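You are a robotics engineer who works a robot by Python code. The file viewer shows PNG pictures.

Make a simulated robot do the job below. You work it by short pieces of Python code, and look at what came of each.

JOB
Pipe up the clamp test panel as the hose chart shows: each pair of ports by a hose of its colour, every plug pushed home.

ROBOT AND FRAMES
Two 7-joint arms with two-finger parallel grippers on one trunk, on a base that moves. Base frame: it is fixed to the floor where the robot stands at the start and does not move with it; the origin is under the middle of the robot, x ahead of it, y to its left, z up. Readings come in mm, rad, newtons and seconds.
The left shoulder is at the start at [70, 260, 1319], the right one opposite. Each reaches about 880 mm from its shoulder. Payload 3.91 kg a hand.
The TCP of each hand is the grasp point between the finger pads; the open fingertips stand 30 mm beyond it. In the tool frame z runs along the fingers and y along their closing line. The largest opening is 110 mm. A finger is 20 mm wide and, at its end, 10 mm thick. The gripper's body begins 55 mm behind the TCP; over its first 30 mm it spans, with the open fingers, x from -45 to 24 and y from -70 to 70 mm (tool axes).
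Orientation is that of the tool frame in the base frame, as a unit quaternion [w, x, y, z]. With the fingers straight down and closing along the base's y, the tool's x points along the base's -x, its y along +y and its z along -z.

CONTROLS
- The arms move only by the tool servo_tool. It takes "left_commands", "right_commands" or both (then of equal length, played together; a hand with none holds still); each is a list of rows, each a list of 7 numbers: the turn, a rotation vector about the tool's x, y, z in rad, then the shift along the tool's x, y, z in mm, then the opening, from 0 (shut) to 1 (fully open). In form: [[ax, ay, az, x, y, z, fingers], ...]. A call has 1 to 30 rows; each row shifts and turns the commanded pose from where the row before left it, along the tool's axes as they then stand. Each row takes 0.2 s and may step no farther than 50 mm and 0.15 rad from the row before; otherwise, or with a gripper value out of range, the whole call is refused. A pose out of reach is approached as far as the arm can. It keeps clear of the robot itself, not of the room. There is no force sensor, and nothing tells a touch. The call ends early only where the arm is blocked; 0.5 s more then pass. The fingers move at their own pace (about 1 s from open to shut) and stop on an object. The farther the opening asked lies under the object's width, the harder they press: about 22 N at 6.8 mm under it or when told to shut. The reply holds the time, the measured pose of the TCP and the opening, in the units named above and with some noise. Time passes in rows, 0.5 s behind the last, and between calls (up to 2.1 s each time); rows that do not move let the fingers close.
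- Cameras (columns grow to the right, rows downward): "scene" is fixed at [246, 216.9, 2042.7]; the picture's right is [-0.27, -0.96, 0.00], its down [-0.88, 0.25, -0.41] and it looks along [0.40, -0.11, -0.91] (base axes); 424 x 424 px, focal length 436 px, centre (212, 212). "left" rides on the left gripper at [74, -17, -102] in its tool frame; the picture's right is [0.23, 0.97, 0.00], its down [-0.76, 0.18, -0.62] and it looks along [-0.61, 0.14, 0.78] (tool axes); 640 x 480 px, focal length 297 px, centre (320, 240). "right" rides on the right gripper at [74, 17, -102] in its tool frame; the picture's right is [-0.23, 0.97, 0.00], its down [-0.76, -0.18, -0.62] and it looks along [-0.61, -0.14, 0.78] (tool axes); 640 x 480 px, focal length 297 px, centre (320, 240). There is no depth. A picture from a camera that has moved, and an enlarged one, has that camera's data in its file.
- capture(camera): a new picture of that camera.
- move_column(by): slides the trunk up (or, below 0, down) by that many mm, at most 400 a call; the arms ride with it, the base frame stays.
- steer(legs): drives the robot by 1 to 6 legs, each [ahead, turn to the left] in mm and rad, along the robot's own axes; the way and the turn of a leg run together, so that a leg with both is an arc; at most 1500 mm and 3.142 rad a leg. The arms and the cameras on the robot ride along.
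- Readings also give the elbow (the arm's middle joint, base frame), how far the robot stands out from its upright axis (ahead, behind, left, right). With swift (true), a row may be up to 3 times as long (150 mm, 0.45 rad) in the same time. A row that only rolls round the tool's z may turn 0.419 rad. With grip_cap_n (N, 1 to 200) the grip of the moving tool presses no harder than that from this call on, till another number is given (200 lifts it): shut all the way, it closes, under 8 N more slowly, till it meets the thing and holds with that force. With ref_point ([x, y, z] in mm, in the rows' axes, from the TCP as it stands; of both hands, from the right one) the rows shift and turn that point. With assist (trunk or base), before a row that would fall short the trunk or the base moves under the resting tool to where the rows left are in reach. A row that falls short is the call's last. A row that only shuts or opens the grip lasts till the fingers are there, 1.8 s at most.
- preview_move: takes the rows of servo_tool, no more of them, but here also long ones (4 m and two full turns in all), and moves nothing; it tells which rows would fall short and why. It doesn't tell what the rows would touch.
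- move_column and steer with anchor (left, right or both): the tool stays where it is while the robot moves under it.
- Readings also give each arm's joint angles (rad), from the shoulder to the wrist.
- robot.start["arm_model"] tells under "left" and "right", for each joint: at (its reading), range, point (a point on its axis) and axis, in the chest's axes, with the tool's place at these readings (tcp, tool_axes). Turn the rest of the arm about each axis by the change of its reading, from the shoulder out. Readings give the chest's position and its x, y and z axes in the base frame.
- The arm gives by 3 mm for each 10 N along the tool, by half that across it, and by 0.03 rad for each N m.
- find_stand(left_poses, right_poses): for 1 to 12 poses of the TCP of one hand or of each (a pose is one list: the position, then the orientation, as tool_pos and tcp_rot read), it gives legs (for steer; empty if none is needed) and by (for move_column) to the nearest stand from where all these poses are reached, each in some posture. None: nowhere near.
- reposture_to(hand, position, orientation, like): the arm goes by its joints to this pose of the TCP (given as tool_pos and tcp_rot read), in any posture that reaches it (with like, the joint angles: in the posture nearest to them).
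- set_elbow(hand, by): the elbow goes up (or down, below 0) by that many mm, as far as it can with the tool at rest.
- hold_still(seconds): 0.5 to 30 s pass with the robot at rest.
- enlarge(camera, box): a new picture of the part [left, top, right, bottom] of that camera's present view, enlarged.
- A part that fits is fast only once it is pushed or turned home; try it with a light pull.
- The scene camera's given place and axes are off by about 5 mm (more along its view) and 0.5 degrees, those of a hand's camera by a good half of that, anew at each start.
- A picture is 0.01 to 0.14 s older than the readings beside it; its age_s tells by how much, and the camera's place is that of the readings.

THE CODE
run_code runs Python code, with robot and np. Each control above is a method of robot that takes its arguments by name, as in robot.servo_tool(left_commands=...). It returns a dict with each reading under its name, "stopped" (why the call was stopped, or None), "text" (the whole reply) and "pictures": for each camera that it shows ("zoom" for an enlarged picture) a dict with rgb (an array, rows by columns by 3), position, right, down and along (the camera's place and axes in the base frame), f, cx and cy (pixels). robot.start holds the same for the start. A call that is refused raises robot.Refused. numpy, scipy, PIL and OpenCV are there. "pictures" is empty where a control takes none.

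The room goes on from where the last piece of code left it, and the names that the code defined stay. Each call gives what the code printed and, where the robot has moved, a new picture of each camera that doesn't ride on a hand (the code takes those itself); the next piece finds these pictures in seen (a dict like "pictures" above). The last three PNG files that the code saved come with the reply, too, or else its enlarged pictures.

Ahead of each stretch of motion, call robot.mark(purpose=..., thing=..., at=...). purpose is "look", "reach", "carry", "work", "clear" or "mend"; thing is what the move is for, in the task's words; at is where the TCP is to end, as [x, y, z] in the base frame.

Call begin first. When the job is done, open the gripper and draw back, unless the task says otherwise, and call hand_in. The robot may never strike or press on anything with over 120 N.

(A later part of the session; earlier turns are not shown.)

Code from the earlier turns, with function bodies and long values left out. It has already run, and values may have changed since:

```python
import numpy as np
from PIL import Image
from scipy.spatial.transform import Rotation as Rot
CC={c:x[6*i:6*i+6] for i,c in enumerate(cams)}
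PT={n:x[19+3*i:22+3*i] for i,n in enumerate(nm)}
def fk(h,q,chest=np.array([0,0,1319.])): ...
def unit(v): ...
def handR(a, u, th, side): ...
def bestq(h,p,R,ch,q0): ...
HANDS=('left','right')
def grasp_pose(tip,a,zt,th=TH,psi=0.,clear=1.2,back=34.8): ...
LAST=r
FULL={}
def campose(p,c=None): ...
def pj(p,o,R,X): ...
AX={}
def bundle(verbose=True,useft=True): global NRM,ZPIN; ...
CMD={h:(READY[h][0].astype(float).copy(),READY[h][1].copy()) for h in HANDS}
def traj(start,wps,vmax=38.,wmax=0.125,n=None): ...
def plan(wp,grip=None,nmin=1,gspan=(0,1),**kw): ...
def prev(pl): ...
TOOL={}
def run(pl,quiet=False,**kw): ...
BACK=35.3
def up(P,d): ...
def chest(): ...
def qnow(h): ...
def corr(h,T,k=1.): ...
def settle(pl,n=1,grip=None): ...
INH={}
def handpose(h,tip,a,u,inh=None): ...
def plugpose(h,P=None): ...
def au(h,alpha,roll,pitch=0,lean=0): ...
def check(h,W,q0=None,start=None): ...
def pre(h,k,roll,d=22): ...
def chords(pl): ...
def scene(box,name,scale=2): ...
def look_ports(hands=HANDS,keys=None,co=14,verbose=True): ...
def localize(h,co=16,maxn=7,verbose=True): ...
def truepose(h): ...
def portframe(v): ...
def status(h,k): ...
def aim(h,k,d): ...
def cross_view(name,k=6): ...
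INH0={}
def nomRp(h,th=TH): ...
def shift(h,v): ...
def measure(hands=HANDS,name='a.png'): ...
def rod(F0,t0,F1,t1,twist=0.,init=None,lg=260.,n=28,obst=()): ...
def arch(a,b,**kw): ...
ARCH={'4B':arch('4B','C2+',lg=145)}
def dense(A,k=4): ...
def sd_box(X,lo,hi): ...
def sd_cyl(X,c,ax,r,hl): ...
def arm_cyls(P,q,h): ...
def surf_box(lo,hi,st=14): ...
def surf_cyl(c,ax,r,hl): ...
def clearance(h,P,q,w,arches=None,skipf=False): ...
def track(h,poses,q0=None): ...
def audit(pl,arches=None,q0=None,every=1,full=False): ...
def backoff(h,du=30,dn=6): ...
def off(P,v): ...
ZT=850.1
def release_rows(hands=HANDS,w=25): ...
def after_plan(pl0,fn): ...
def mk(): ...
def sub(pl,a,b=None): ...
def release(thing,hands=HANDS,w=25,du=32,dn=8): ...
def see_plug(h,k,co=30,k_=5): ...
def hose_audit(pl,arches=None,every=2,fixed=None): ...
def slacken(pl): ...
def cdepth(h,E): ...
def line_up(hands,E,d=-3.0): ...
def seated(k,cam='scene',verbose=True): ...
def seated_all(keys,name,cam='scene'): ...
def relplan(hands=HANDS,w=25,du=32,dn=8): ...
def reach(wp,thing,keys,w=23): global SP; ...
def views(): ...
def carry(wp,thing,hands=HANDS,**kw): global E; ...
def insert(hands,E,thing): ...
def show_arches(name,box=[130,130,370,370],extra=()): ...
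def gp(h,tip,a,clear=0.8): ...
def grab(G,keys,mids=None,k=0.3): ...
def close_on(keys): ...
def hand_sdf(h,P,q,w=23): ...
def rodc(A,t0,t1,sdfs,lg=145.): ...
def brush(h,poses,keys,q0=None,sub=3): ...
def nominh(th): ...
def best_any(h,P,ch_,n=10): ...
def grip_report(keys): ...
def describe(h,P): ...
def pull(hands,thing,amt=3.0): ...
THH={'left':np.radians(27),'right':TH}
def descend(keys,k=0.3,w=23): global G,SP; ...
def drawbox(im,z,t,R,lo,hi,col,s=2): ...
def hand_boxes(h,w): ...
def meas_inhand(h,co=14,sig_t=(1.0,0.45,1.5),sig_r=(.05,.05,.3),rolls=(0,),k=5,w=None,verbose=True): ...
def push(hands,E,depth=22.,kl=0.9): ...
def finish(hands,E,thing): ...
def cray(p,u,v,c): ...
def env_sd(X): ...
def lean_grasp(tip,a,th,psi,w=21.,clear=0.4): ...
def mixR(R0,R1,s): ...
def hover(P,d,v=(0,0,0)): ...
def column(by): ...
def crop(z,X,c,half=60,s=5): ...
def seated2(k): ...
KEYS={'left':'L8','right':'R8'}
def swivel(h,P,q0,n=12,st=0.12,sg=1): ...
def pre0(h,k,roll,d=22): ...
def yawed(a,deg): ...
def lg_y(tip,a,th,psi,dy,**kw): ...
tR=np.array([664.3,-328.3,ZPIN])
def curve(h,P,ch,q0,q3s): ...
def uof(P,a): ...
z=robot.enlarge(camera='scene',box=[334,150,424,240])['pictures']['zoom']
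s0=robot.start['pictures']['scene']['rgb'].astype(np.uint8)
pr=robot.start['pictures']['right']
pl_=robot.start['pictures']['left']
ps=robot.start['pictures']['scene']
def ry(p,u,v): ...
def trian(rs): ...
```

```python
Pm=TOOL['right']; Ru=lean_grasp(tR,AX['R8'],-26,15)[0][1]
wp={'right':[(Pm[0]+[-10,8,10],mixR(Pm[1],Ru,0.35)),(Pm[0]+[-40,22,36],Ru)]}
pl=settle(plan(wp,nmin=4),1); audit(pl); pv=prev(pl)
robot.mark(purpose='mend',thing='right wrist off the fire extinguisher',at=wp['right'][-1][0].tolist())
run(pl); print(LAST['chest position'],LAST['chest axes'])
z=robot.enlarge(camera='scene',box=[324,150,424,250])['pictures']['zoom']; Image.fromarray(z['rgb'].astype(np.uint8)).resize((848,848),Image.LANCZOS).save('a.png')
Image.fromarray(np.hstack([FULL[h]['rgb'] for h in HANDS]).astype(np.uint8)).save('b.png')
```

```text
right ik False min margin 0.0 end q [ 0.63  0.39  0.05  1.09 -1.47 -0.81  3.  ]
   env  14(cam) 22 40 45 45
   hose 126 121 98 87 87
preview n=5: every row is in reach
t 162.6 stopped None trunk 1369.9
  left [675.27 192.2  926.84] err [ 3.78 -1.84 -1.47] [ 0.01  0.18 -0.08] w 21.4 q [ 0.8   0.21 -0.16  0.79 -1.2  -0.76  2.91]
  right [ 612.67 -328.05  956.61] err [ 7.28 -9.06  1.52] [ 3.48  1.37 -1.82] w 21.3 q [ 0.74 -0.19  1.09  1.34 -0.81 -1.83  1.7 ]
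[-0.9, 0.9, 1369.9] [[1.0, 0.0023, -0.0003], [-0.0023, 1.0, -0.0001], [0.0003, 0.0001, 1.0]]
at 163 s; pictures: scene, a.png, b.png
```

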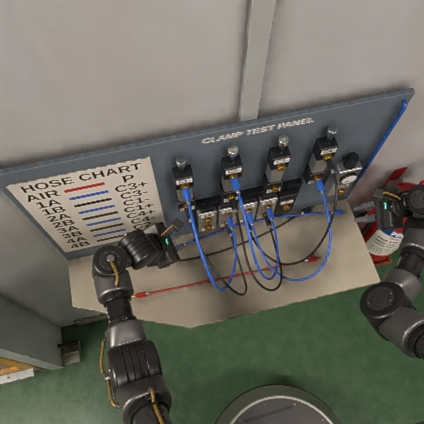

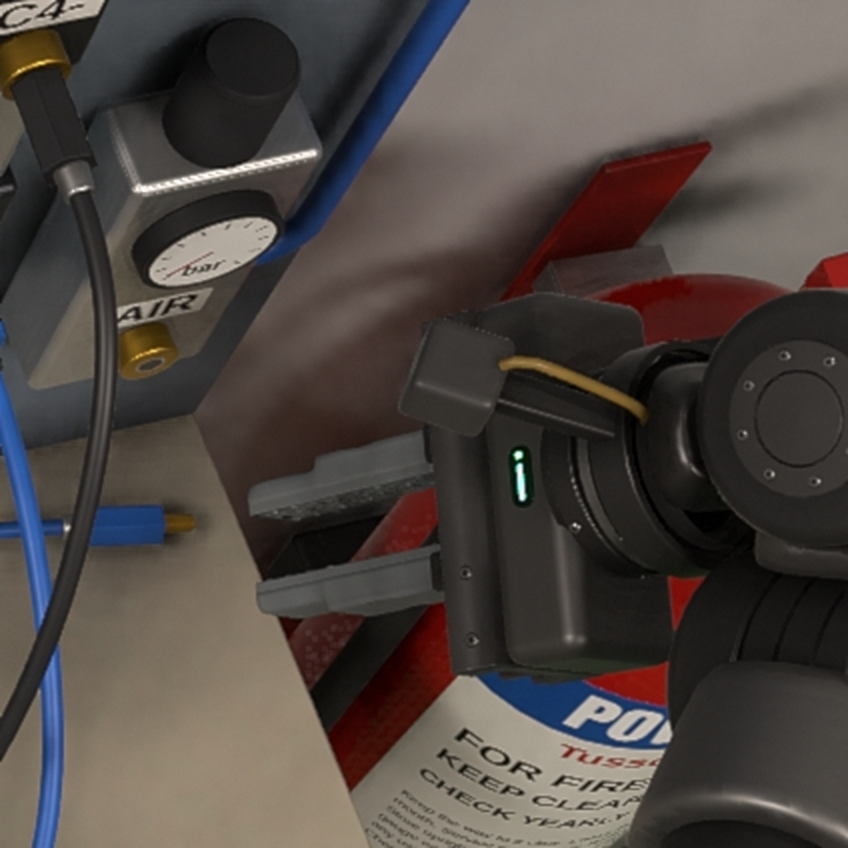

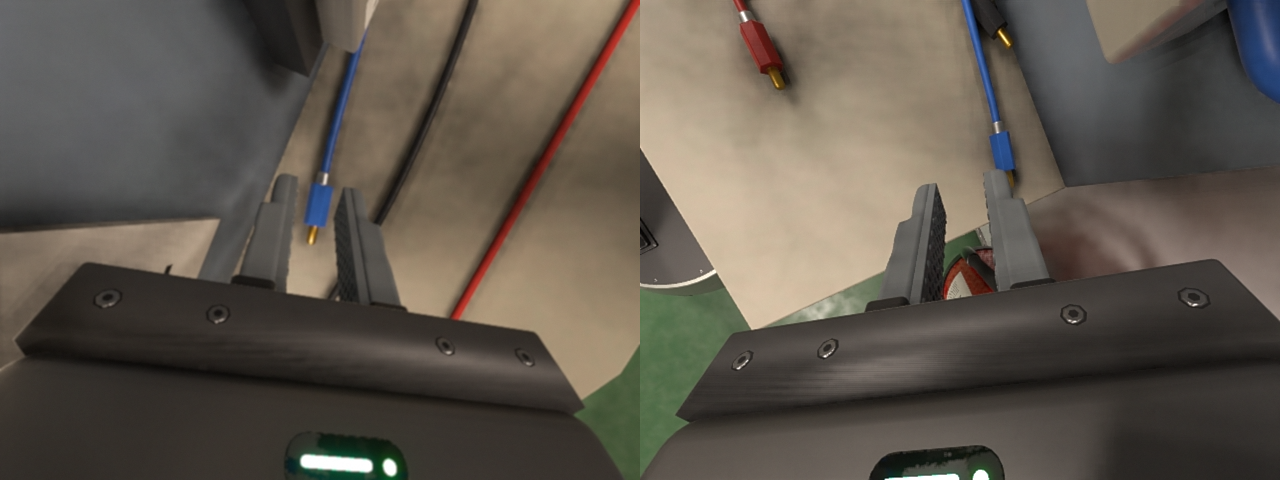

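```python
CMD['right']=(TOOL['right'][0].copy(),TOOL['right'][1].copy())
env_old=env_sd
def ext_sd(X):
    c=np.array([612,-478.]); d1=np.linalg.norm(np.stack([X[...,0]-c[0],X[...,1]-c[1],np.clip(X[...,2]-885,0,None)],-1),axis=-1)-78
    d2=sd_box(X,(572,-610,900),(660,-440,1090))
    return np.minimum(d1,d2)
def env_sd(X): return np.minimum(env_old(X),ext_sd(X))
def extclear(P,q,h='right',w=21):
    e={n_:ext_sd(surf_box(lo,hi)@P[1].T+P[0]).min() for n_,(lo,hi) in hand_boxes(h,w).items()}
    for n_,c in arm_cyls(P,q,h).items(): e[n_]=ext_sd(surf_cyl(*c)).min()
    return {k:round(v) for k,v in e.items() if v<45}
for q in([0.857,0.6,-0.686,0.733,-1.141,0.035,3.026],[0.785,0.592,-0.559,0.838,-1.136,-0.157,3.06],[0.838,0.522,-0.431,0.625,-1.211,-0.187,2.99]):
    x,R_,_,_=fk('right',np.array(q),np.array([-4,2,1369.])); print('contact',extclear((x,R_),np.array(q)))
print('now',extclear(TOOL['right'],qnow('right')))
for th in(-20,-14,-8,0):
    for psi,dy in((13,0),(15,0),(13,7)):
        P,d=lg_y(tR,AX['R8'],th,psi,dy,clear=0.1); q,e,mg,J=bestq('right',P[0],P[1],chest(),qnow('right'))
        en,a=clearance('right',P,q,21,skipf=True); print(th,psi,dy,'d %.1f'%d,q,'mg %.2f'%mg,{k:round(v) for k,v in en.items() if v<25},'ext',extclear(P,q),'arch',round(min(a.values())))
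```

```text
contact {'fing': 39, 'fing2': 38, 'rail': -1, 'body': -30, 'stalk': 39, 'flange': -26, 'w6': -41, 'w5': -8, 'fore': 30}
contact {'fing': 38, 'fing2': 37, 'rail': 3, 'body': -25, 'flange': -19, 'w6': -36, 'w5': -5, 'fore': 38}
contact {'fing': 39, 'fing2': 38, 'rail': -2, 'body': -26, 'stalk': 41, 'flange': -22, 'w6': -39, 'w5': -13, 'fore': 21}
now {'rail': 29, 'body': -1, 'flange': 8, 'w6': 2}
-20 13 0 d 2.3 [ 0.67  0.12  0.4   0.86 -0.87 -1.27  2.19] mg 0.52 {'rail': 7, 'cam': -4, 'stalk': 11, 'w6': 17, 'w5': 5} ext {'body': 27, 'w6': 17, 'w5': 5, 'fore': 45} arch 103
-20 15 0 d 1.7 [ 0.64  0.12  0.4   0.9  -0.87 -1.25  2.2 ] mg 0.52 {'rail': 11, 'cam': -5, 'stalk': 16, 'w6': 18, 'w5': 13} ext {'body': 27, 'w6': 18, 'w5': 13} arch 103
-20 13 7 d 2.3 [ 0.71  0.13  0.44  0.78 -0.86 -1.29  2.04] mg 0.53 {'rail': 5, 'body': 22, 'cam': -4, 'stalk': 14, 'flange': 24, 'w6': 10, 'w5': -1} ext {'body': 22, 'flange': 40, 'w6': 10, 'w5': -1, 'fore': 35} arch 105
-14 13 0 d 2.3 [ 0.66  0.13  0.26  0.91 -0.81 -1.28  2.27] mg 0.54 {'rail': 5, 'cam': -6, 'stalk': 6, 'flange': 15, 'w5': 22} ext {'body': 37, 'w6': 36, 'w5': 22} arch 97
-14 15 0 d 1.7 [ 0.63  0.13  0.25  0.96 -0.81 -1.26  2.27] mg 0.53 {'rail': 9, 'cam': -5, 'stalk': 12, 'flange': 18} ext {'body': 37, 'w6': 38, 'w5': 25} arch 96
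-14 13 7 d 2.3 [ 0.69  0.14  0.29  0.84 -0.84 -1.28  2.15] mg 0.54 {'rail': 6, 'cam': -5, 'stalk': 11, 'flange': 17, 'w5': 12} ext {'body': 32, 'w6': 30, 'w5': 12, 'fore': 39} arch 98
-8 13 0 d 2.3 [ 0.65  0.14  0.13  0.95 -0.73 -1.31  2.31] mg 0.54 {'rail': -3, 'body': 23, 'cam': -8, 'stalk': 4, 'flange': 4, 'w6': 17} ext {'w5': 38} arch 89
-8 15 0 d 1.7 [ 0.62  0.14  0.12  1.   -0.72 -1.3   2.31] mg 0.55 {'rail': -3, 'body': 25, 'cam': -4, 'stalk': 9, 'flange': 9, 'w6': 22} ext {'w5': 42} arch 88
-8 13 7 d 2.3 [ 0.67  0.15  0.14  0.9  -0.79 -1.29  2.23] mg 0.56 {'rail': -3, 'body': 23, 'cam': -2, 'stalk': 9, 'flange': 4, 'w6': 16} ext {'body': 44, 'w5': 28, 'fore': 44} arch 95
0 13 0 d 2.3 [ 0.65  0.15 -0.05  0.97 -0.57 -1.36  2.31] mg 0.55 {'rail': -18, 'body': 9, 'cam': -3, 'stalk': 3, 'flange': -3, 'w6': -1} ext {} arch 60
0 15 0 d 1.7 [ 0.62  0.15 -0.06  1.02 -0.55 -1.35  2.31] mg 0.56 {'rail': -15, 'body': 13, 'cam': -2, 'stalk': 8, 'flange': 1, 'w6': 2} ext {} arch 59
0 13 7 d 2.3 [ 0.67  0.17 -0.04  0.94 -0.68 -1.33  2.28] mg 0.57 {'rail': -15, 'body': 10, 'cam': -1, 'stalk': 8, 'flange': -1, 'w6': 1} ext {} arch 65
at 163 s; pictures: none, as the robot has not moved
```

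```python
qs=np.array([0.46,0.27,-0.62,1.41,0.0,-1.9,2.01])
for y in(-335,-310):
  for x in(630,600,570,540):
    out=[]
    for yaw in(-20,-10,0,10,20):
        a=yawed(np.array([0,-1.,0]),yaw); P=grasp_pose(np.array([x,y,ZPIN]),a,ZT,th=np.radians(26),back=BACK,clear=0.8)
        q,e,mg,J=bestq('right',P[0],P[1],chest(),qs); en,ar=clearance('right',P,q,23,skipf=True); ke=min(en,key=en.get); ka=min(ar,key=ar.get)
        out.append('%d: mg%.2f %s%d %s %d'%(yaw,mg,ke,en[ke],ka,ar[ka]))
    print(x,y,' | '.join(out))
for k in ARCH: print(k,ARCH[k][::4].round().astype(int).tolist())
```

```text
630 -335 -20: mg0.42 w6-18 3A:w5 9 | -10: mg0.40 rail-14 3A:w5 24 | 0: mg0.40 rail-6 3A:w6 21 | 10: mg0.40 rail5 3A:w5 -4 | 20: mg0.43 rail12 3A:w5 -5
600 -335 -20: mg0.37 flange-4 3A:fore -12 | -10: mg0.29 rail8 3A:w5 -3 | 0: mg0.28 rail14 3A:w5 -2 | 10: mg0.31 rail26 3A:w5 -4 | 20: mg0.34 rail40 3A:w5 0
570 -335 -20: mg0.23 w617 3A:fore -5 | -10: mg0.18 w622 3A:w5 14 | 0: mg0.20 w643 3A:w6 7 | 10: mg0.23 rail56 3A:w6 -1 | 20: mg0.28 rail69 3A:w6 -3
540 -335 -20: mg0.09 w630 3A:w6 13 | -10: mg0.11 w651 3A:w6 3 | 0: mg0.14 w666 3A:w6 -5 | 10: mg0.18 cam70 3A:w6 -8 | 20: mg0.24 cam70 3A:w6 -2
630 -310 -20: mg0.41 w6-18 3A:w5 -6 | -10: mg0.39 cam-14 3A:fore -13 | 0: mg0.38 rail-5 3A:w5 8 | 10: mg0.39 rail5 3A:w6 11 | 20: mg0.42 rail17 3A:w5 -15
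600 -310 -20: mg0.36 cam-4 3A:fore -28 | -10: mg0.32 rail9 3A:fore -23 | 0: mg0.26 w619 3A:w5 -12 | 10: mg0.29 rail35 3A:w5 -15 | 20: mg0.32 rail47 3A:w5 -12
570 -310 -20: mg0.16 cam13 3A:w5 -6 | -10: mg0.16 w620 3A:w5 -5 | 0: mg0.18 w630 3A:w6 1 | 10: mg0.22 w646 3A:w6 -7 | 20: mg0.26 w664 3A:w6 -16
540 -310 -20: mg0.08 w629 3A:w5 2 | -10: mg0.10 w639 3A:w6 -2 | 0: mg0.13 w652 3A:w6 -12 | 10: mg0.17 cam70 3A:w6 -22 | 20: mg0.21 cam70 3A:w6 -19
4B [[637, -64, 960], [574, -59, 953], [514, -40, 952], [473, -3, 982], [477, 32, 1034], [519, 46, 1078], [577, 44, 1104], [640, 40, 1113]]
4A [[637, -64, 1008], [574, -57, 1007], [516, -36, 1021], [481, -4, 1062], [486, 24, 1118], [523, 39, 1168], [578, 42, 1200], [640, 40, 1212]]
3B [[639, -10, 960], [577, -21, 969], [529, -50, 998], [506, -88, 1043], [508, -122, 1097], [532, -150, 1149], [575, -168, 1192], [634, -176, 1212]]
3A [[639, -10, 1008], [576, -13, 999], [517, -35, 989], [477, -82, 999], [478, -135, 1033], [516, -166, 1072], [571, -176, 1101], [634, -176, 1113]]
2B [[640, 44, 960], [577, 44, 954], [517, 42, 961], [476, 54, 998], [480, 89, 1050], [522, 128, 1087], [580, 148, 1106], [643, 148, 1113]]
2A [[640, 44, 1008], [577, 51, 1007], [519, 72, 1021], [484, 104, 1062], [489, 132, 1118], [526, 147, 1168], [581, 150, 1200], [643, 148, 1212]]
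at 163 s; pictures: none, as the robot has not moved
```

```python
def rake_pose(axp,a,psi,th=0.,gap=2.5,hgt=4.0):
    """shut fingers behind the plug; axp: point on the plug's axis"""
    a=unit([a[0],a[1],0]); s=unit(np.cross(a,[0,0,1])); s=-s if s[0]>0 else s
    ps=np.radians(psi); u=np.cos(ps)*np.array([0,0,1.])+np.sin(ps)*s; R=handR(a,u,np.radians(th),1); n=R[:,1]*np.sign(-R[:,1]@s)
    rr=7.75*np.cos(np.radians(min(psi,60-psi)))
    F=np.array([axp[0],axp[1],ZPIN])+(rr+gap)*n; t=(F[2]-ZT-hgt-10*abs(np.sin(np.radians(th))))/np.cos(ps); e=F-t*u
    return e+10*n-30*R[:,2],R
aR=yawed(np.array([0,-1.,0]),-7); c0=tR-24*AX['R8']
RK=rake_pose(c0,aR,30,-4)
RKh=hover(RK,30,(-3,0,3))
SPL=see_plug('left','L8',co=40); tL=np.array([SPL[0][0],SPL[0][1],ZPIN]); LGl,dL=lean_grasp(tL,AX['L8'],-31,12,clear=0.1); uL=uof(LGl,AX['L8']); print(LGl[0],dL,RK[0])
wp={'left':[off(LGl,26*uL+[-2,0,0]),off(LGl,13*uL)],'right':[RKh]}
pl=settle(plan(wp,grip={'right':0.},gspan=(0,.6),nmin=6),1); Qe=audit(pl); pv=prev(pl)
en,a=clearance('right',RK,Qe['right'],0); print({k:round(v,1) for k,v in en.items()})
en,a=clearance('left',LGl,Qe['left'],21); print({k:round(v,1) for k,v in en.items()})
```

```text
L8 seen [681.25 208.18 856.58] d [ 0.59 -1.   -0.23] yaw 0.1 n 247 inl 0.89
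[677.87 195.14 884.45] 2.6730490364047808 [ 674.41 -307.55  885.72]
left ik True min margin 0.13 end q [ 0.76  0.11  0.13  0.69 -1.05 -0.95  2.56]
   env  13(cam) 14(rail) 14(rail) 13(rail) 10(rail) 9(rail) 9(rail)
   hose 30 36 41 47 53 55 55
right ik True min margin 0.22 end q [ 0.44  0.13  0.07  1.35 -0.46 -1.24  2.05]
   env  6(body) 19 20 8(rail) 1(rail) 0(rail) 0(rail)
   hose 95 85 73 67 66 68 68
preview n=7: every row is in reach
{'fing': np.float64(4.1), 'fing2': np.float64(11.3), 'rail': np.float64(-1.1), 'body': np.float64(27.2), 'cam': np.float64(13.0), 'stalk': np.float64(29.6), 'flange': np.float64(21.3), 'w6': np.float64(46.0), 'w5': np.float64(73.1), 'fore': np.float64(98.5), 'elbow': np.float64(165.9)}
{'fing': np.float64(-0.1), 'fing2': np.float64(12.7), 'rail': np.float64(6.8), 'body': np.float64(42.5), 'cam': np.float64(24.2), 'stalk': np.float64(51.8), 'flange': np.float64(35.6), 'w6': np.float64(37.1), 'w5': np.float64(102.1), 'fore': np.float64(142.4), 'elbow': np.float64(214.5)}
at 163 s; pictures: scene, 1041_zoom.png
```

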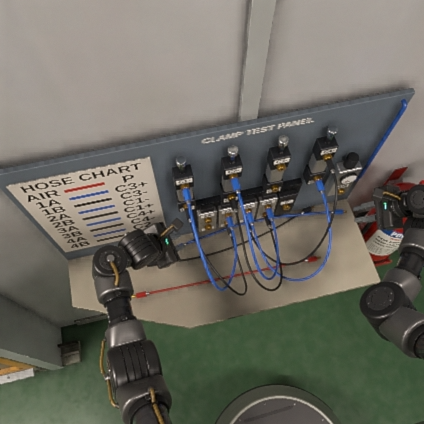

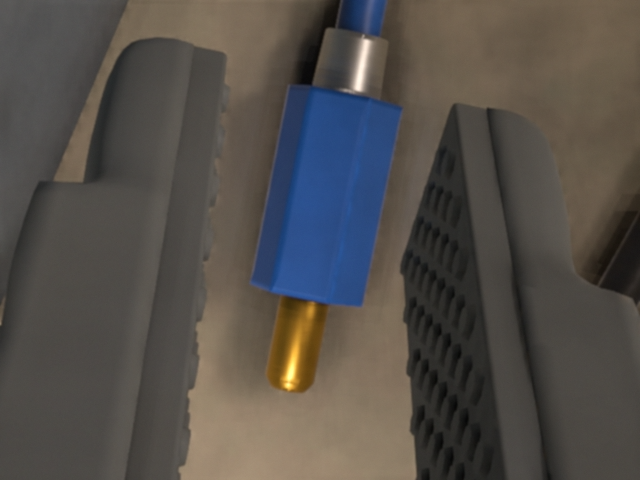

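```python
for psi,th in((34,-10),(35,-15),(38,-12),(40,-8)):
    RK=rake_pose(c0,aR,psi,th,hgt=3.0); RKh=hover(RK,28,(-4,0,3)); o=[]
    for P in(RKh,hover(RK,14),RK):
        q,e,mg,J=bestq('right',P[0],P[1],chest(),Qe['right']); en,a=clearance('right',P,q,0); o.append({k:round(v) for k,v in en.items() if v<25})
    print(psi,th,RK[0],o,q)
```

```text
34 -10 [ 673.07 -310.53  884.92] [{'rail': 10}, {'fing': 15, 'fing2': 21, 'rail': 4, 'cam': 24}, {'fing': 3, 'fing2': 13, 'rail': 3, 'cam': 19}] [ 0.48  0.25 -0.06  1.17 -0.6  -0.93  2.26]
35 -15 [ 672.23 -313.    885.16] [{'rail': 17}, {'fing': 15, 'fing2': 21, 'rail': 9}, {'fing': 3, 'fing2': 13, 'rail': 10, 'body': 22, 'cam': 23}] [ 0.48  0.25  0.02  1.14 -0.7  -0.84  2.26]
38 -12 [ 671.82 -311.41  884.46] [{'rail': 19}, {'fing': 14, 'fing2': 23, 'rail': 9}, {'fing': 3, 'fing2': 14, 'rail': 9}] [ 0.44  0.27 -0.07  1.2  -0.58 -0.83  2.26]
40 -8 [ 671.98 -309.35  883.68] [{'rail': 21}, {'fing': 14, 'fing2': 24, 'rail': 11}, {'fing': 3, 'fing2': 14, 'rail': 11}] [ 0.42  0.28 -0.17  1.25 -0.42 -0.85  2.24]
at 163 s; pictures: none, as the robot has not moved
```

```python
RK=rake_pose(c0,aR,38,-12,hgt=3.0); RKh=hover(RK,24,(-2,0,4))
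wp={'left':[off(LGl,26*uL+[-3,0,0]),off(LGl,13*uL+[-1,0,0])],'right':[(CMD['right'][0]+[8,8,-14],mixR(CMD['right'][1],RK[1],0.55)),RKh]}
pl=settle(plan(wp,grip={'right':0.},gspan=(0,.6),nmin=7),1); Qe=audit(pl); pv=prev(pl)
assert 'every row' in pv['text']
robot.mark(purpose='reach',thing='blue hose for 1A to C3+',at=LGl[0].tolist()); run(pl); print(LAST['chest position'],LAST['chest axes'])
SP={h:see_plug(h,KEYS[h],co=40) for h in HANDS}
Image.fromarray(np.hstack([SP[h][2] for h in HANDS])).save('a.png'); views()
```

```text
left ik True min margin 0.13 end q [ 0.75  0.1   0.16  0.71 -1.05 -0.98  2.53]
   env  13(cam) 15 15 14(rail) 13(rail) 11(rail) 10(rail) 10(rail)
   hose 30 34 39 44 49 53 55 55
right ik True min margin 0.19 end q [ 0.39  0.03  0.33  1.36 -0.54 -1.07  1.84]
   env  3(body) 12(body) 20 28 29 19 14(rail) 14(rail)
   hose 96 89 83 77 75 78 82 82
preview n=8: every row is in reach
t 165.5 stopped None trunk 1370.2
  left [674.98 196.17 900.34] err [0.76 1.55 3.18] [-0.04  0.28  0.04] w 21.4 q [ 0.79  0.18 -0.09  0.67 -1.1  -0.78  2.74]
  right [ 654.24 -313.39  906.61] err [-0.63  1.22 -0.35] [0.11 0.   0.19] w 0.0 q [ 0.39 -0.01  0.39  1.36 -0.51 -1.09  1.75]
[-1.1, 0.9, 1370.2] [[1.0, 0.0023, -0.0002], [-0.0023, 1.0, -0.0001], [0.0002, 0.0001, 1.0]]
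L8 seen [682.01 208.72 857.89] d [ 1.35 -0.46  1.08] yaw 0.0 n 286 inl 0.87
R8 seen [ 663.88 -327.9   856.5 ] d [-0.98  0.68  0.21] yaw -1.1 n 162 inl 0.89
at 166 s; pictures: scene, a.png, b.png, c.png
```

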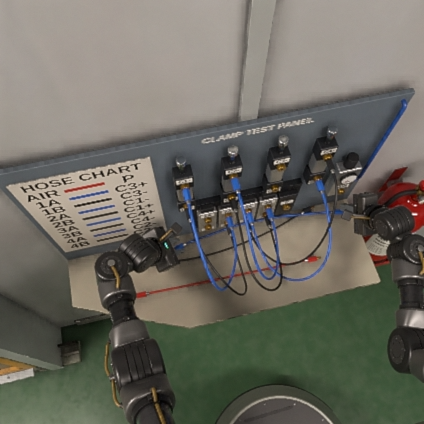

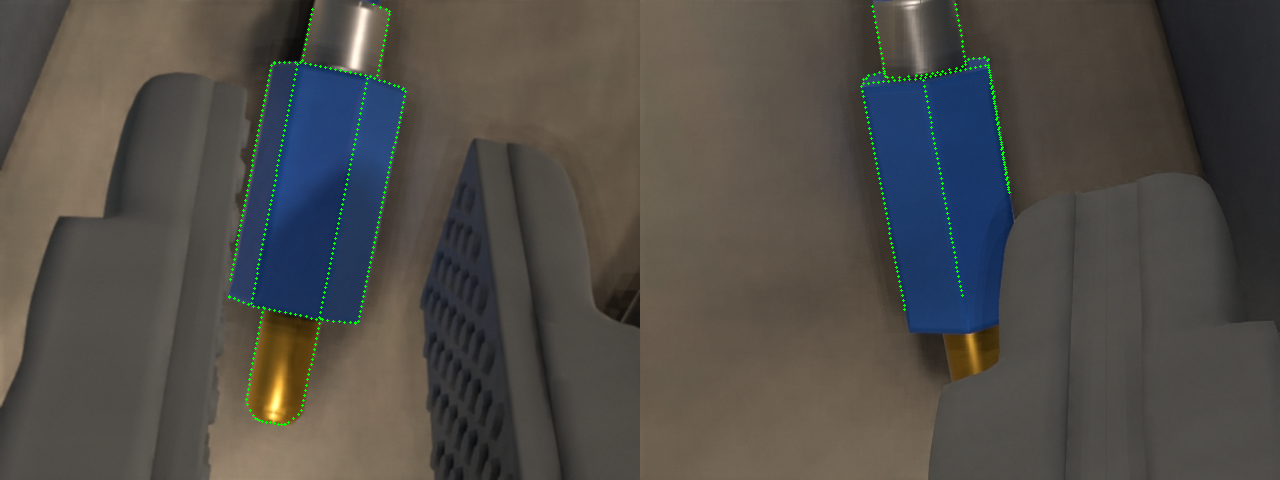

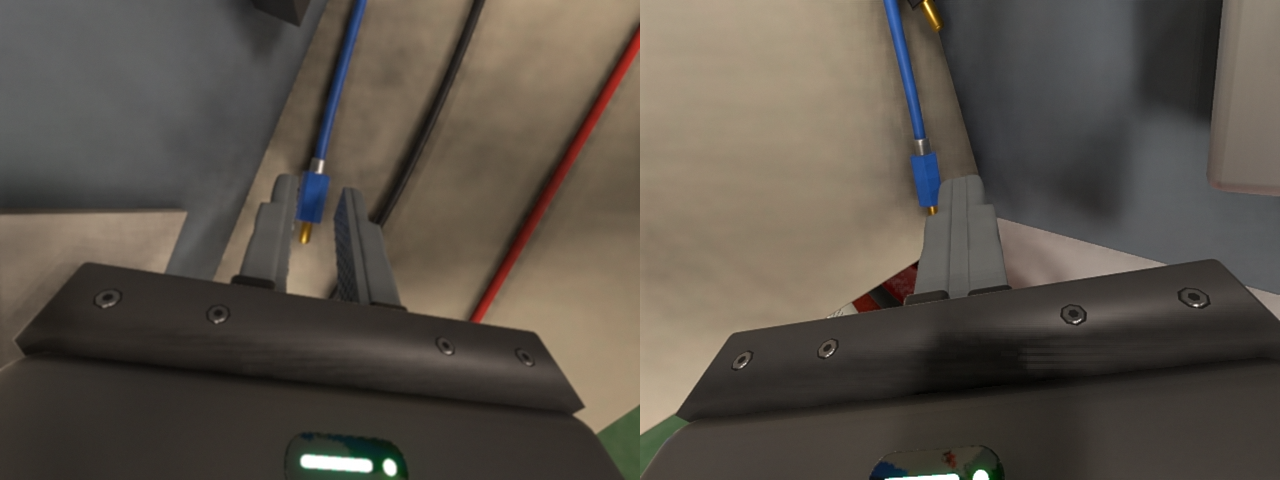

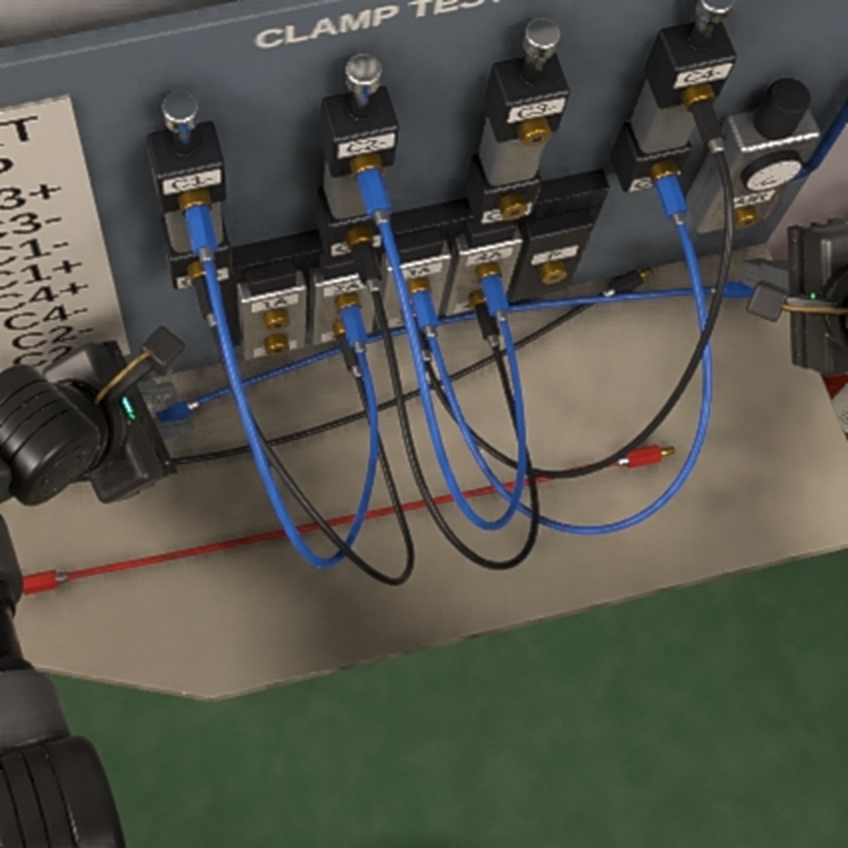

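```python
tL=np.array([SP['left'][0][0],SP['left'][0][1],ZPIN]); LGl,dL=lean_grasp(tL,AX['L8'],-31,12,clear=0.1)
c0=SP['right'][0]-24*AX['R8']; RK=rake_pose(c0,aR,38,-12,hgt=2.2,gap=2.0)
TL_=corr('left',LGl,0.55); TR_=corr('right',RK,0.5)
pl=settle(plan({'left':[off(TL_,7*uL),TL_],'right':[hover(TR_,12,(1,0,0)),TR_]},nmin=5),1); run(pl); print(LAST['chest position'],LAST['chest axes'])
SP={h:see_plug(h,KEYS[h],co=40) for h in HANDS}
def lean_report(h,a):
    t,R=TOOL[h]; tip=SP[h][0]; u=uof(TOOL[h],a); c=t+R@np.array([-10,0,30.]); print(h,'corner beyond axis',((tip-c)@u).round(1),'behind tip',((tip-c)@a).round(1),'side',((tip-25*a-t)@R[:,1]).round(1))
lean_report('left',AX['L8']); lean_report('right',AX['R8'])
Image.fromarray(np.hstack([SP[h][2] for h in HANDS])).save('a.png')
```

```text
t 167.0 stopped None trunk 1370.2
  left [678.88 195.02 884.35] err [0.66 0.19 1.65] [-0.04  0.38  0.03] w 21.4 q [ 0.82  0.17 -0.11  0.57 -1.03 -0.73  2.65]
  right [ 672.51 -312.85  883.53] err [ 0.8  -1.23 -0.3 ] [ 0.14 -0.1   0.26] w 0.0 q [ 0.43  0.02  0.33  1.23 -0.43 -0.99  1.71]
[-1.2, 0.8, 1370.2] [[1.0, 0.0023, -0.0001], [-0.0023, 1.0, 0.0], [0.0001, 0.0, 1.0]]
L8 seen [681.67 208.29 857.57] d [ 1.02 -0.89  0.76] yaw -0.1 n 293 inl 0.73
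R8 seen [ 665.67 -330.46  856.57] d [ 0.81 -1.87  0.28] yaw -1.1 n 130 inl 0.84
left corner beyond axis 3.6 behind tip 19.3 side 0.2
right corner beyond axis 12.0 behind tip 16.8 side -18.7
at 167 s; pictures: scene, a.png
```

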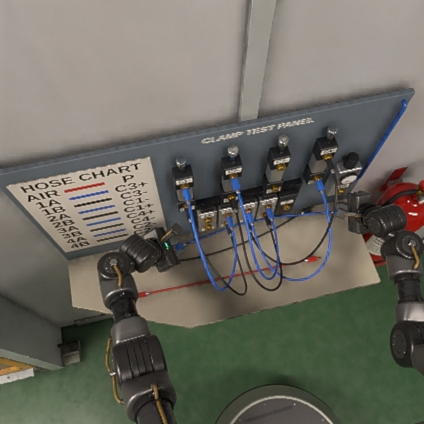

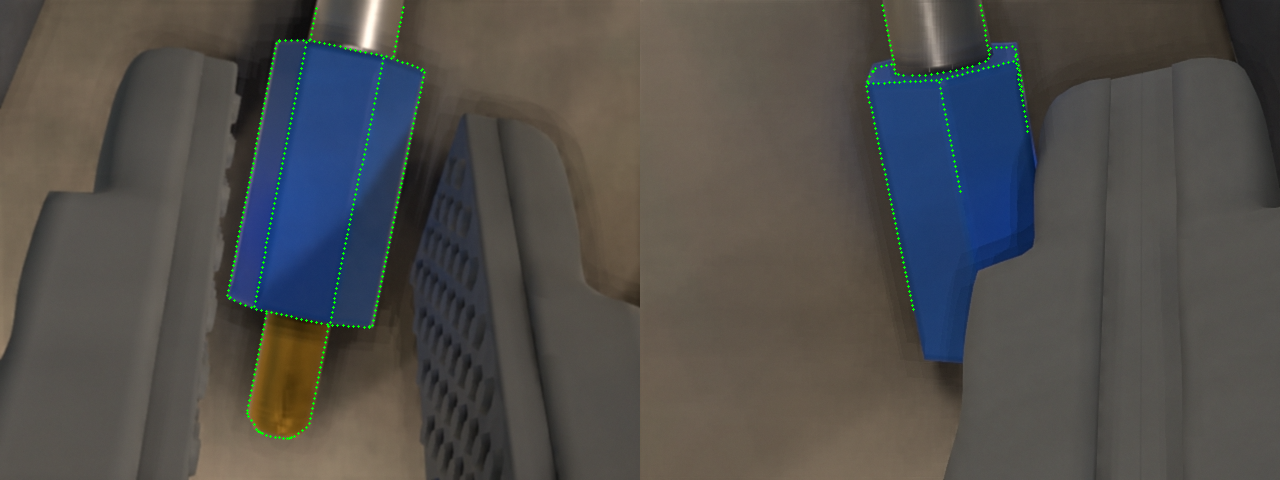

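```python
def lean_inh(h,a):
    t,R=TOOL[h]; tip=(SP[h][0]-t)@R; tip[1]=0.; al=unit((a@R)*[1,0,1]); e1=np.array([0,1.,0]); return tip,np.array([e1,np.cross(al,e1),al]).T
INH['left']=INH0['left']=lean_inh('left',AX['L8'])
robot.mark(purpose='reach',thing='blue hose for 1A to C3+',at=CMD['left'][0].tolist())
run({'left':([CMD['left']],np.array([0.]))})
im=meas_inhand('left',rolls=(0,.25,-.25,.5),sig_t=(1,0.5,1.0)); INH0['left']=INH['left']; Image.fromarray(im).save('a.png')
def turned(h,tip,dyaw,P=None):
    P=CMD[h] if P is None else P; R=Rot.from_rotvec([0,0,np.radians(dyaw)]).as_matrix()@P[1]; return np.array(tip,float)-R@INH[h][0],R
t0=plugpose('left',CMD['left'])[0]; print(t0)
Lw=[turned('left',t0+[-6,0,18],0),turned('left',t0+[-35,0,32],-4),turned('left',t0+[-90,-1,40],-12),turned('left',t0+[-160,-6,42],-20)]
dR=CMD['right'][0]-RK[0]
def rk(dx,dy,yaw,psi,th): return off(rake_pose(c0+[dx,dy,0],yawed(np.array([0,-1.,0]),yaw),psi,th,gap=0,hgt=2.4),dR)
Rw=[rk(-2,0,-7,38,-12),rk(-18,0,-6,36,-10),rk(-50,-1,-4,29,-3),rk(-92,-3,-2,22,5)]
n=12; sL=traj(CMD['left'],Lw)[0](n); sR=traj(CMD['right'],Rw)[0](n)
pl=settle({'left':(sL,np.zeros(n)),'right':(sR,np.zeros(n))},1); audit(pl); pv=prev(pl)
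print([ (plugpose('left',P)[0].round().tolist()) for P in sL]); print([P[0].round().tolist() for P in sR])
```

```text
t 167.6 stopped None trunk 1370.2
  left [677.71 195.57 884.05] err [-0.5   0.74  1.36] [-0.14  0.16 -0.17] w 13.9 q [ 0.81  0.17 -0.11  0.58 -1.03 -0.73  2.65]
  right [ 672.41 -312.74  883.53] err [ 0.71 -1.12 -0.31] [ 0.14 -0.1   0.27] w 0.0 q [ 0.42  0.02  0.33  1.23 -0.43 -0.99  1.71]
left in hand: moved(side,u,axial) [0.39 0.01 0.24] tilt -30.1 yaw 0.6 inl 0.85
[681.   208.32 855.93]
left ik False min margin -0.0 end q [ 0.51  0.39 -0.29  1.3  -1.47 -0.51  3.  ]
   env  8(fing) 17 28 30 35 37 38 39 40 40 40 40 40
   hose 60 47 40 36 32 29 27 27 27 28 30 31 31
right ik True min margin 0.42 end q [ 0.3   0.14 -0.04  1.52 -0.28 -1.43  1.93]
   env  -1(fing) -1(fing) -1(fing) -1(fing) -1(fing) 0(fing) 0(fing) 0(fing) 0(fing) 0(fing) 0(fing) 0(fing) 0(fing)
   hose 100 96 94 92 91 87 81 75 69 63 58 56 56
preview n=13: left hand would fall short: row 7, 8, 9, 10, 11, 12 (row 7: the arm would meet the robot's body; short by 8.0 mm and 0.017 rad; another posture of the arm reaches the last pose; with assist the robot looks for a place from which the rows are in reach)
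[[679.0, 208.0, 865.0], [670.0, 208.0, 879.0], [655.0, 208.0, 885.0], [639.0, 208.0, 890.0], [623.0, 208.0, 893.0], [606.0, 208.0, 895.0], [590.0, 207.0, 896.0], [573.0, 207.0, 897.0], [557.0, 206.0, 897.0], [540.0, 204.0, 898.0], [528.0, 203.0, 898.0], [521.0, 202.0, 898.0]]
[[665.0, -311.0, 884.0], [654.0, -310.0, 884.0], [647.0, -310.0, 884.0], [640.0, -309.0, 884.0], [634.0, -309.0, 884.0], [627.0, -308.0, 884.0], [619.0, -308.0, 884.0], [611.0, -307.0, 884.0], [603.0, -307.0, 885.0], [594.0, -306.0, 885.0], [588.0, -306.0, 885.0], [584.0, -306.0, 885.0]]
at 168 s; pictures: scene, a.png
```

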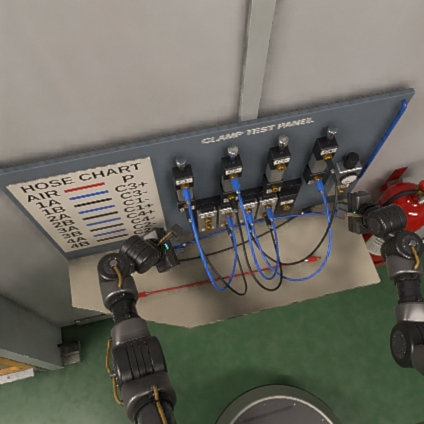

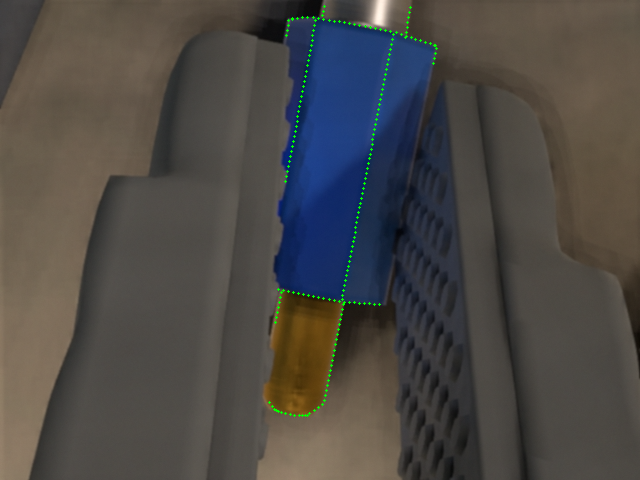

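```python
def Lp(tip,alpha,lean,pitch=0):
    a,u=au('left',alpha,lean,pitch); return handpose('left',tip,a,u)
print(describe('left',CMD['left']))
best=None
for lean,pit,al,xe in((0,-10,5,525),(-10,-12,8,525),(-10,-18,8,525),(-18,-12,8,525)):
    Lw=[Lp(t0+[-6,0,18],-11,11,-1),Lp(t0+[-35,0,31],-8,8+lean*.15,pit*.3),Lp(t0+[-90,-1,38],(al-8)/2,4+lean*.55,pit*.7),Lp([xe,203,t0[2]+40],al,lean,pit)]
    sL=traj(CMD['left'],Lw)[0](n); pl=settle({'left':(sL,np.zeros(n)),'right':(sR,np.zeros(n))},1); print('==',lean,pit,al); audit({'left':pl['left']}); pv=prev(pl)
```

```text
(array([681., 208., 856.]), -12, 12, -1)
== 0 -10 5
left ik False min margin -0.0 end q [ 0.81  0.41 -0.65  0.8  -1.47 -0.08  3.  ]
   env  7(rail) 14(rail) 26 33 36 39 41 42 43 44 45 45 45
   hose 61 48 43 42 42 43 44 45 45 44 44 44 44
preview n=13: left hand would fall short: row 10, 11, 12 (row 10: the arm would meet the robot's body; short by 15.0 mm and 0.035 rad; another posture of the arm reaches the last pose; with assist the robot looks for a place from which the rows are in reach)
== -10 -12 8
left ik False min margin 0.0 end q [ 0.87  0.04  1.18  0.29 -1.47 -2.01  2.41]
   env  7(rail) 15 28 34 37 40 42 42 43 43 43 43 43
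   hose 60 47 44 44 46 48 48 49 49 49 49 48 48
preview n=13: left hand would fall short: row 9, 10, 11, 12 (row 9: joint 6 at its end (1 is at the shoulder); short by 5.0 mm and 0.017 rad; another posture of the arm reaches the last pose; with assist the robot looks for a place from which the rows are in reach)
== -10 -18 8
left ik False min margin 0.0 end q [ 0.91  0.19  0.84  0.03 -1.47 -1.59  2.41]
   env  8(rail) 17 29 35 38 41 43 44 44 45 45 45 45
   hose 59 47 46 50 53 56 57 58 59 60 60 60 60
preview n=13: left hand would fall short: row 9, 10, 11, 12 (row 9: joint 6 at its end (1 is at the shoulder); short by 8.0 mm and 0.052 rad; another posture of the arm reaches the last pose; with assist the robot looks for a place from which the rows are in reach)
== -18 -12 8
left ik False min margin 0.0 end q [ 0.94  0.16  0.84  0.03 -1.47 -1.73  2.55]
   env  8(rail) 18 27 33 39 40 41 41 41 41 41 41 41
   hose 58 46 44 46 48 49 50 51 50 50 50 50 50
preview n=13: left hand would fall short: row 9, 10 (row 9: joint 5, 6 at its end (1 is at the shoulder); short by 9.0 mm and 0.035 rad; another posture of the arm reaches the last pose; with assist the robot looks for a place from which the rows are in reach)
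at 168 s; pictures: scene
```

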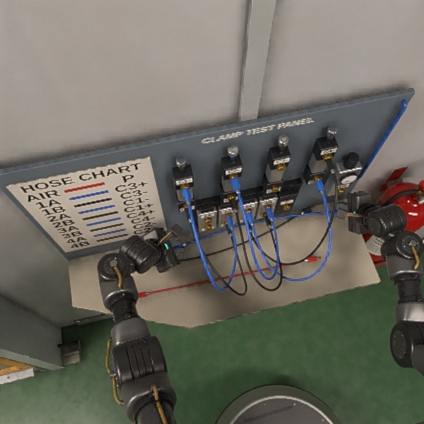

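```python
qL=qnow('left')
for xe in(530,560):
  for lean,pit,al in((12,0,5),(25,0,5),(25,-12,5),(35,-12,5),(25,-20,10),(35,-20,10)):
    P=Lp([xe,203,897],al,lean,pit); q,e,mg,J=bestq('left',P[0],P[1],chest(),qL); en,ar=clearance('left',P,q,14); print(xe,lean,pit,al,q,'e%.1f mg%.2f'%(e,mg),J[3].round(),'arch',round(min(ar.values())))
print('set-down')
for x,y,al in((546,345,20),(546,345,0),(580,350,20),(580,350,0),(615,360,10),(615,360,25),(560,330,10)):
    a=np.array([np.sin(np.radians(al)),np.cos(np.radians(al)),0]); P=Lp([x,y,ZPIN],al,12,0); q,e,mg,J=bestq('left',P[0],P[1],chest(),qL)
    P2=gp('left',np.array([x,y,ZPIN]),a); q2,e2,mg2,J2=bestq('left',P2[0],P2[1],chest(),np.array([0.4,0.36,-0.65,1.54,0.0,-1.77,1.73])); en,ar=clearance('left',P2,q2,23,skipf=True); ka=min(ar,key=ar.get)
    print(x,y,al,q,'e%.1f mg%.2f'%(e,mg),J[3].round(),'| slanted',q2,'mg%.2f'%mg2,'env',round(min(en.values())),ka,round(ar[ka]))
```

```text
530 12 0 5 [ 0.52  0.35 -0.23  1.41 -1.62 -0.63  3.26] e1.7 mg-0.26 [ 275.  384. 1076.] arch 28
530 25 0 5 [ 0.35  0.35 -0.14  1.61 -1.43 -0.66  3.05] e0.2 mg-0.05 [ 221.  387. 1046.] arch 42
530 25 -12 5 [ 0.33  0.39 -0.1   1.52 -1.37 -0.41  2.99] e0.1 mg0.02 [ 211.  402. 1048.] arch 66
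530 35 -12 5 [ 0.2   0.38 -0.05  1.62 -1.2  -0.4   2.81] e0.0 mg0.20 [ 169.  398. 1031.] arch 73
530 25 -20 10 [ 0.39  0.48 -0.23  1.39 -1.32 -0.13  2.93] e0.0 mg0.08 [ 225.  429. 1068.] arch 87
530 35 -20 10 [ 0.25  0.46 -0.14  1.49 -1.19 -0.13  2.79] e0.0 mg0.21 [ 185.  424. 1048.] arch 97
560 12 0 5 [ 0.6   0.33 -0.25  1.26 -1.57 -0.63  3.17] e0.8 mg-0.17 [ 299.  376. 1091.] arch 23
560 25 0 5 [ 0.42  0.34 -0.16  1.49 -1.39 -0.66  2.98] e0.1 mg0.02 [ 245.  382. 1056.] arch 35
560 25 -12 5 [ 0.41  0.39 -0.14  1.4  -1.34 -0.4   2.93] e0.1 mg0.07 [ 238.  398. 1059.] arch 57
560 35 -12 5 [ 0.28  0.37 -0.08  1.51 -1.18 -0.38  2.77] e0.0 mg0.23 [ 198.  395. 1039.] arch 68
560 25 -20 10 [ 0.48  0.47 -0.3   1.25 -1.29 -0.1   2.88] e0.0 mg0.12 [ 255.  425. 1082.] arch 78
560 35 -20 10 [ 0.35  0.45 -0.2   1.37 -1.17 -0.11  2.76] e0.0 mg0.24 [ 214.  421. 1058.] arch 90
set-down
546 345 20 [ 0.88  0.7  -1.07  0.98 -1.25  0.14  2.8 ] e0.0 mg0.20 [ 316.  485. 1187.] | slanted [ 0.4   0.36 -0.65  1.54  0.01 -1.76  1.73] mg0.24 env 60 2B:w6 45
546 345 0 [ 0.55  0.6  -0.32  1.12 -1.39 -0.36  2.96] e0.1 mg0.04 [ 261.  465. 1114.] | slanted [ 0.49  0.27 -0.6   1.35  0.   -1.86  1.98] mg0.14 env 60 2B:w6 31
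580 350 20 [ 0.95  0.5  -0.72  0.44 -1.43 -0.12  2.39] e0.1 mg0.03 [ 361.  423. 1189.] | slanted [ 0.47  0.33 -0.64  1.41  0.02 -1.71  1.68] mg0.30 env 60 2B:w6 42
580 350 0 [ 0.69  0.58 -0.43  0.91 -1.34 -0.3   2.87] e0.0 mg0.12 [ 297.  456. 1137.] | slanted [ 0.57  0.23 -0.6   1.19  0.02 -1.79  1.93] mg0.22 env 60 2B:w6 37
615 360 10 [ 0.77  0.2   0.84  0.56 -1.09 -1.52  1.72] e0.1 mg0.38 [ 339.  359. 1121.] | slanted [ 0.64  0.16 -0.76  0.99  0.89 -1.63  1.03] mg0.38 env 51 2B:w5 45
615 360 25 [ 1.18  0.36 -2.07  0.29 -0.92  1.    2.85] e0.1 mg0.15 [ 400.  368. 1217.] | slanted [ 0.54  0.25 -0.73  1.22  0.78 -1.58  0.92] mg0.43 env 60 2B:w6 46
560 330 10 [ 0.74  0.63 -0.69  1.   -1.32 -0.13  2.87] e0.0 mg0.13 [ 300.  468. 1152.] | slanted [ 0.49  0.28 -0.66  1.38  0.01 -1.81  1.87] mg0.20 env 60 2B:w6 25
at 168 s; pictures: none, as the robot has not moved
```

```python
Lw=[Lp(t0+[-6,0,18],-11,14,-1),Lp(t0+[-35,0,31],-9,21,-5),Lp(t0+[-90,-1,38],-3,30,-10),Lp([528,203,t0[2]+40],4,36,-14)]
sL=traj(CMD['left'],Lw)[0](n); pl=settle({'left':(sL,np.zeros(n)),'right':(sR,np.zeros(n))},1); audit({'left':pl['left']}); pv=prev(pl)
assert 'every row' in pv['text']
robot.mark(purpose='carry',thing='blue hose for 1A to C3+, forward from the panel',at=Lw[-1][0].tolist()); run(pl); print(LAST['chest position'],LAST['chest axes'])
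Image.fromarray(meas_inhand('left')).save('a.png'); views()
```

```text
left ik True min margin 0.16 end q [ 0.17  0.35 -0.01  1.62 -1.19 -0.38  2.78]
   env  8(fing) 20 26 29 31 33 35 36 36 37 37 37 37
   hose 60 46 43 42 44 47 50 55 61 71 75 78 78
preview n=13: every row is in reach
t 170.6 stopped None trunk 1370.0
  left [511.4  197.53 922.22] err [-0.42  0.82  1.71] [-0.06  0.1  -0.12] w 13.9 q [ 0.17  0.31  0.06  1.61 -1.25 -0.41  2.76]
  right [ 583.9  -305.04  884.75] err [-0.5   0.61 -0.25] [ 0.13 -0.27  0.09] w 0.0 q [ 0.28  0.12 -0.04  1.53 -0.16 -1.43  1.81]
[-1.0, 0.7, 1370.0] [[1.0, 0.0023, -0.0002], [-0.0023, 1.0, 0.0001], [0.0002, -0.0001, 1.0]]
left in hand: moved(side,u,axial) [-0.19  0.03  0.03] tilt -31.0 yaw 0.6 inl 0.97
at 171 s; pictures: scene, a.png, b.png, c.png
```

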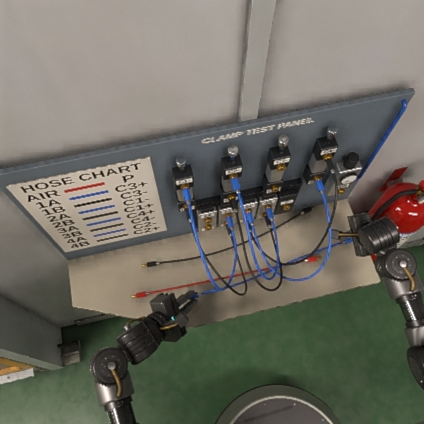

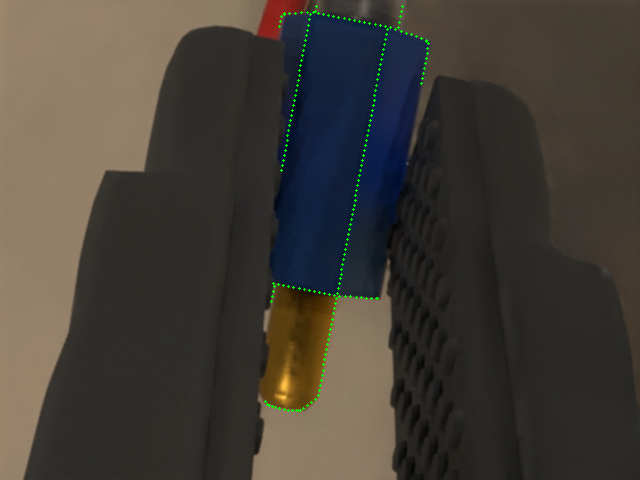

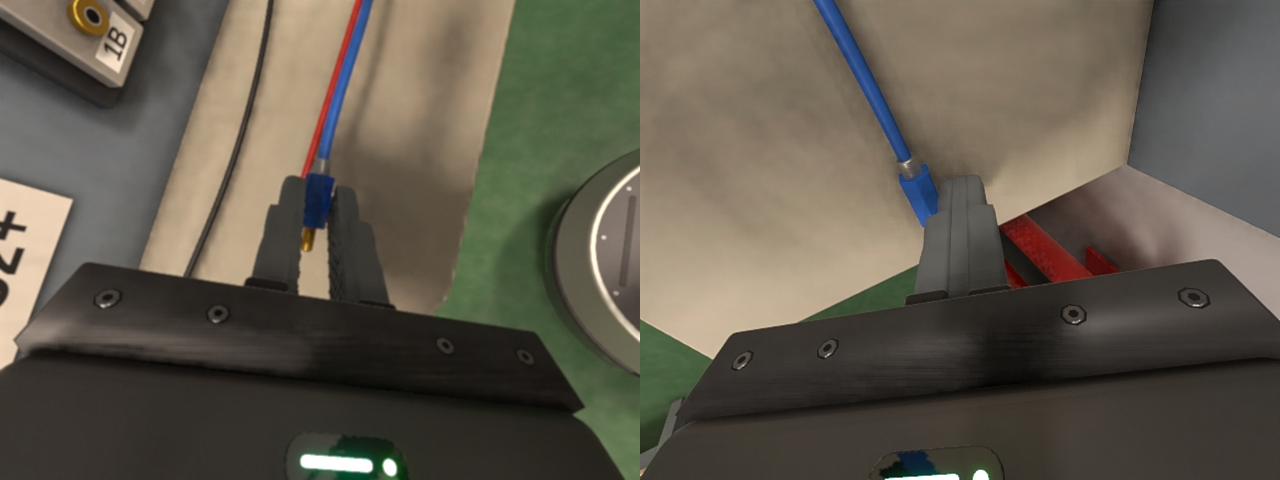

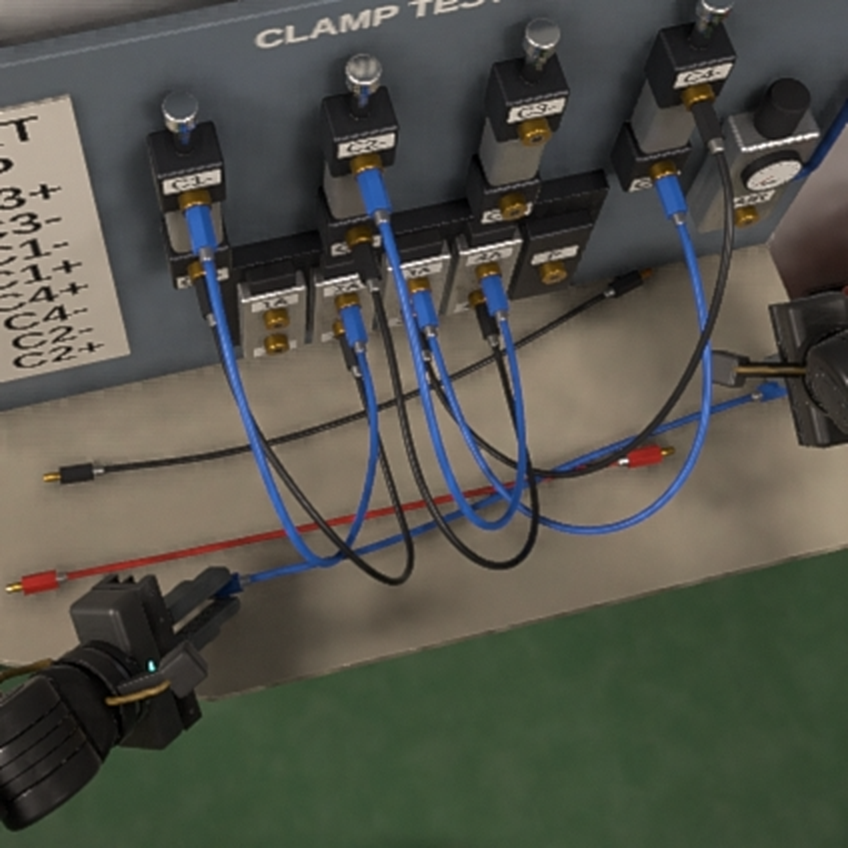

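```python
def hit(h,u,v,z):
    p=FULL[h]; o,R=campose(p,CC[h]); d=R@np.array([(u-p['cx'])/p['f'],(v-p['cy'])/p['f'],1.]); X=o+d*(z-o[2])/d[2]
    if np.abs(pj(p,o,R,X)-[u,v]).max()>1: d=R.T@np.array([(u-p['cx'])/p['f'],(v-p['cy'])/p['f'],1.]); X=o+d*(z-o[2])/d[2]
    return X
F1=hit('right',267,163,ZPIN); F2=hit('right',232,95,ZPIN-1); print(F1,F2,pj(FULL['right'],*campose(FULL['right'],CC['right']),F1))
a=unit((F1-F2)*[1,1,0]); PT['R8']=F1+46*a; AX['R8']=a; print(PT['R8'],a)
s=see_plug('right','R8',co=30); PT['R8']=np.array([s[0][0],s[0][1],ZPIN]); AX['R8']=s[1]; print(PT['R8'],AX['R8']); Image.fromarray(s[2]).save('a.png')
THH['right']=np.radians(27)
G={'right':gp('right',PT['R8'],AX['R8'])}
cr=CMD['right']; Hh=up(G['right'],24)
wp={'right':[(cr[0]+[2,0,20],cr[1]),(np.array([ (cr[0][0]+Hh[0][0])/2,(cr[0][1]+Hh[0][1])/2,Hh[0][2]+4]),mixR(cr[1],Hh[1],0.55)),Hh]}
pl=settle(plan(wp,grip={'right':23/110},gspan=(0.4,0.7)),1); audit(pl); pv=prev(pl)
q,e,mg,J=bestq('right',*G['right'],chest(),qs); en,ar=clearance('right',G['right'],q,23); print(q,{k:round(v) for k,v in en.items() if v<40},{k:round(v) for k,v in ar.items() if v<20})
```

```text
[ 575.44 -280.92  856.87] [ 573.72 -252.12  855.87] [267. 163.]
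[ 578.19 -326.84  856.87] [ 0.06 -1.    0.  ]
R8 seen [ 578.28 -326.81  856.41] d [ 0.09  0.03 -0.46] yaw -0.6 n 125 inl 0.79
[ 578.28 -326.81  856.87] [ 0.05 -1.    0.  ]
right ik True min margin 0.14 end q [ 0.55  0.21 -0.51  1.31 -0.12 -1.86  1.97]
   env  20 24 25 25 25 24 24
   hose 57 35 12 -6(3A:w6) -17(3A:w6) -14(3A:w6) -14(3A:w6)
preview n=7: every row is in reach
[ 0.55  0.21 -0.58  1.24  0.02 -1.79  1.89] {'fing': 1, 'fing2': 18, 'w6': 38} {'3A:w6': 7, '3A:w5': 12}
at 171 s; pictures: scene, a.png
```

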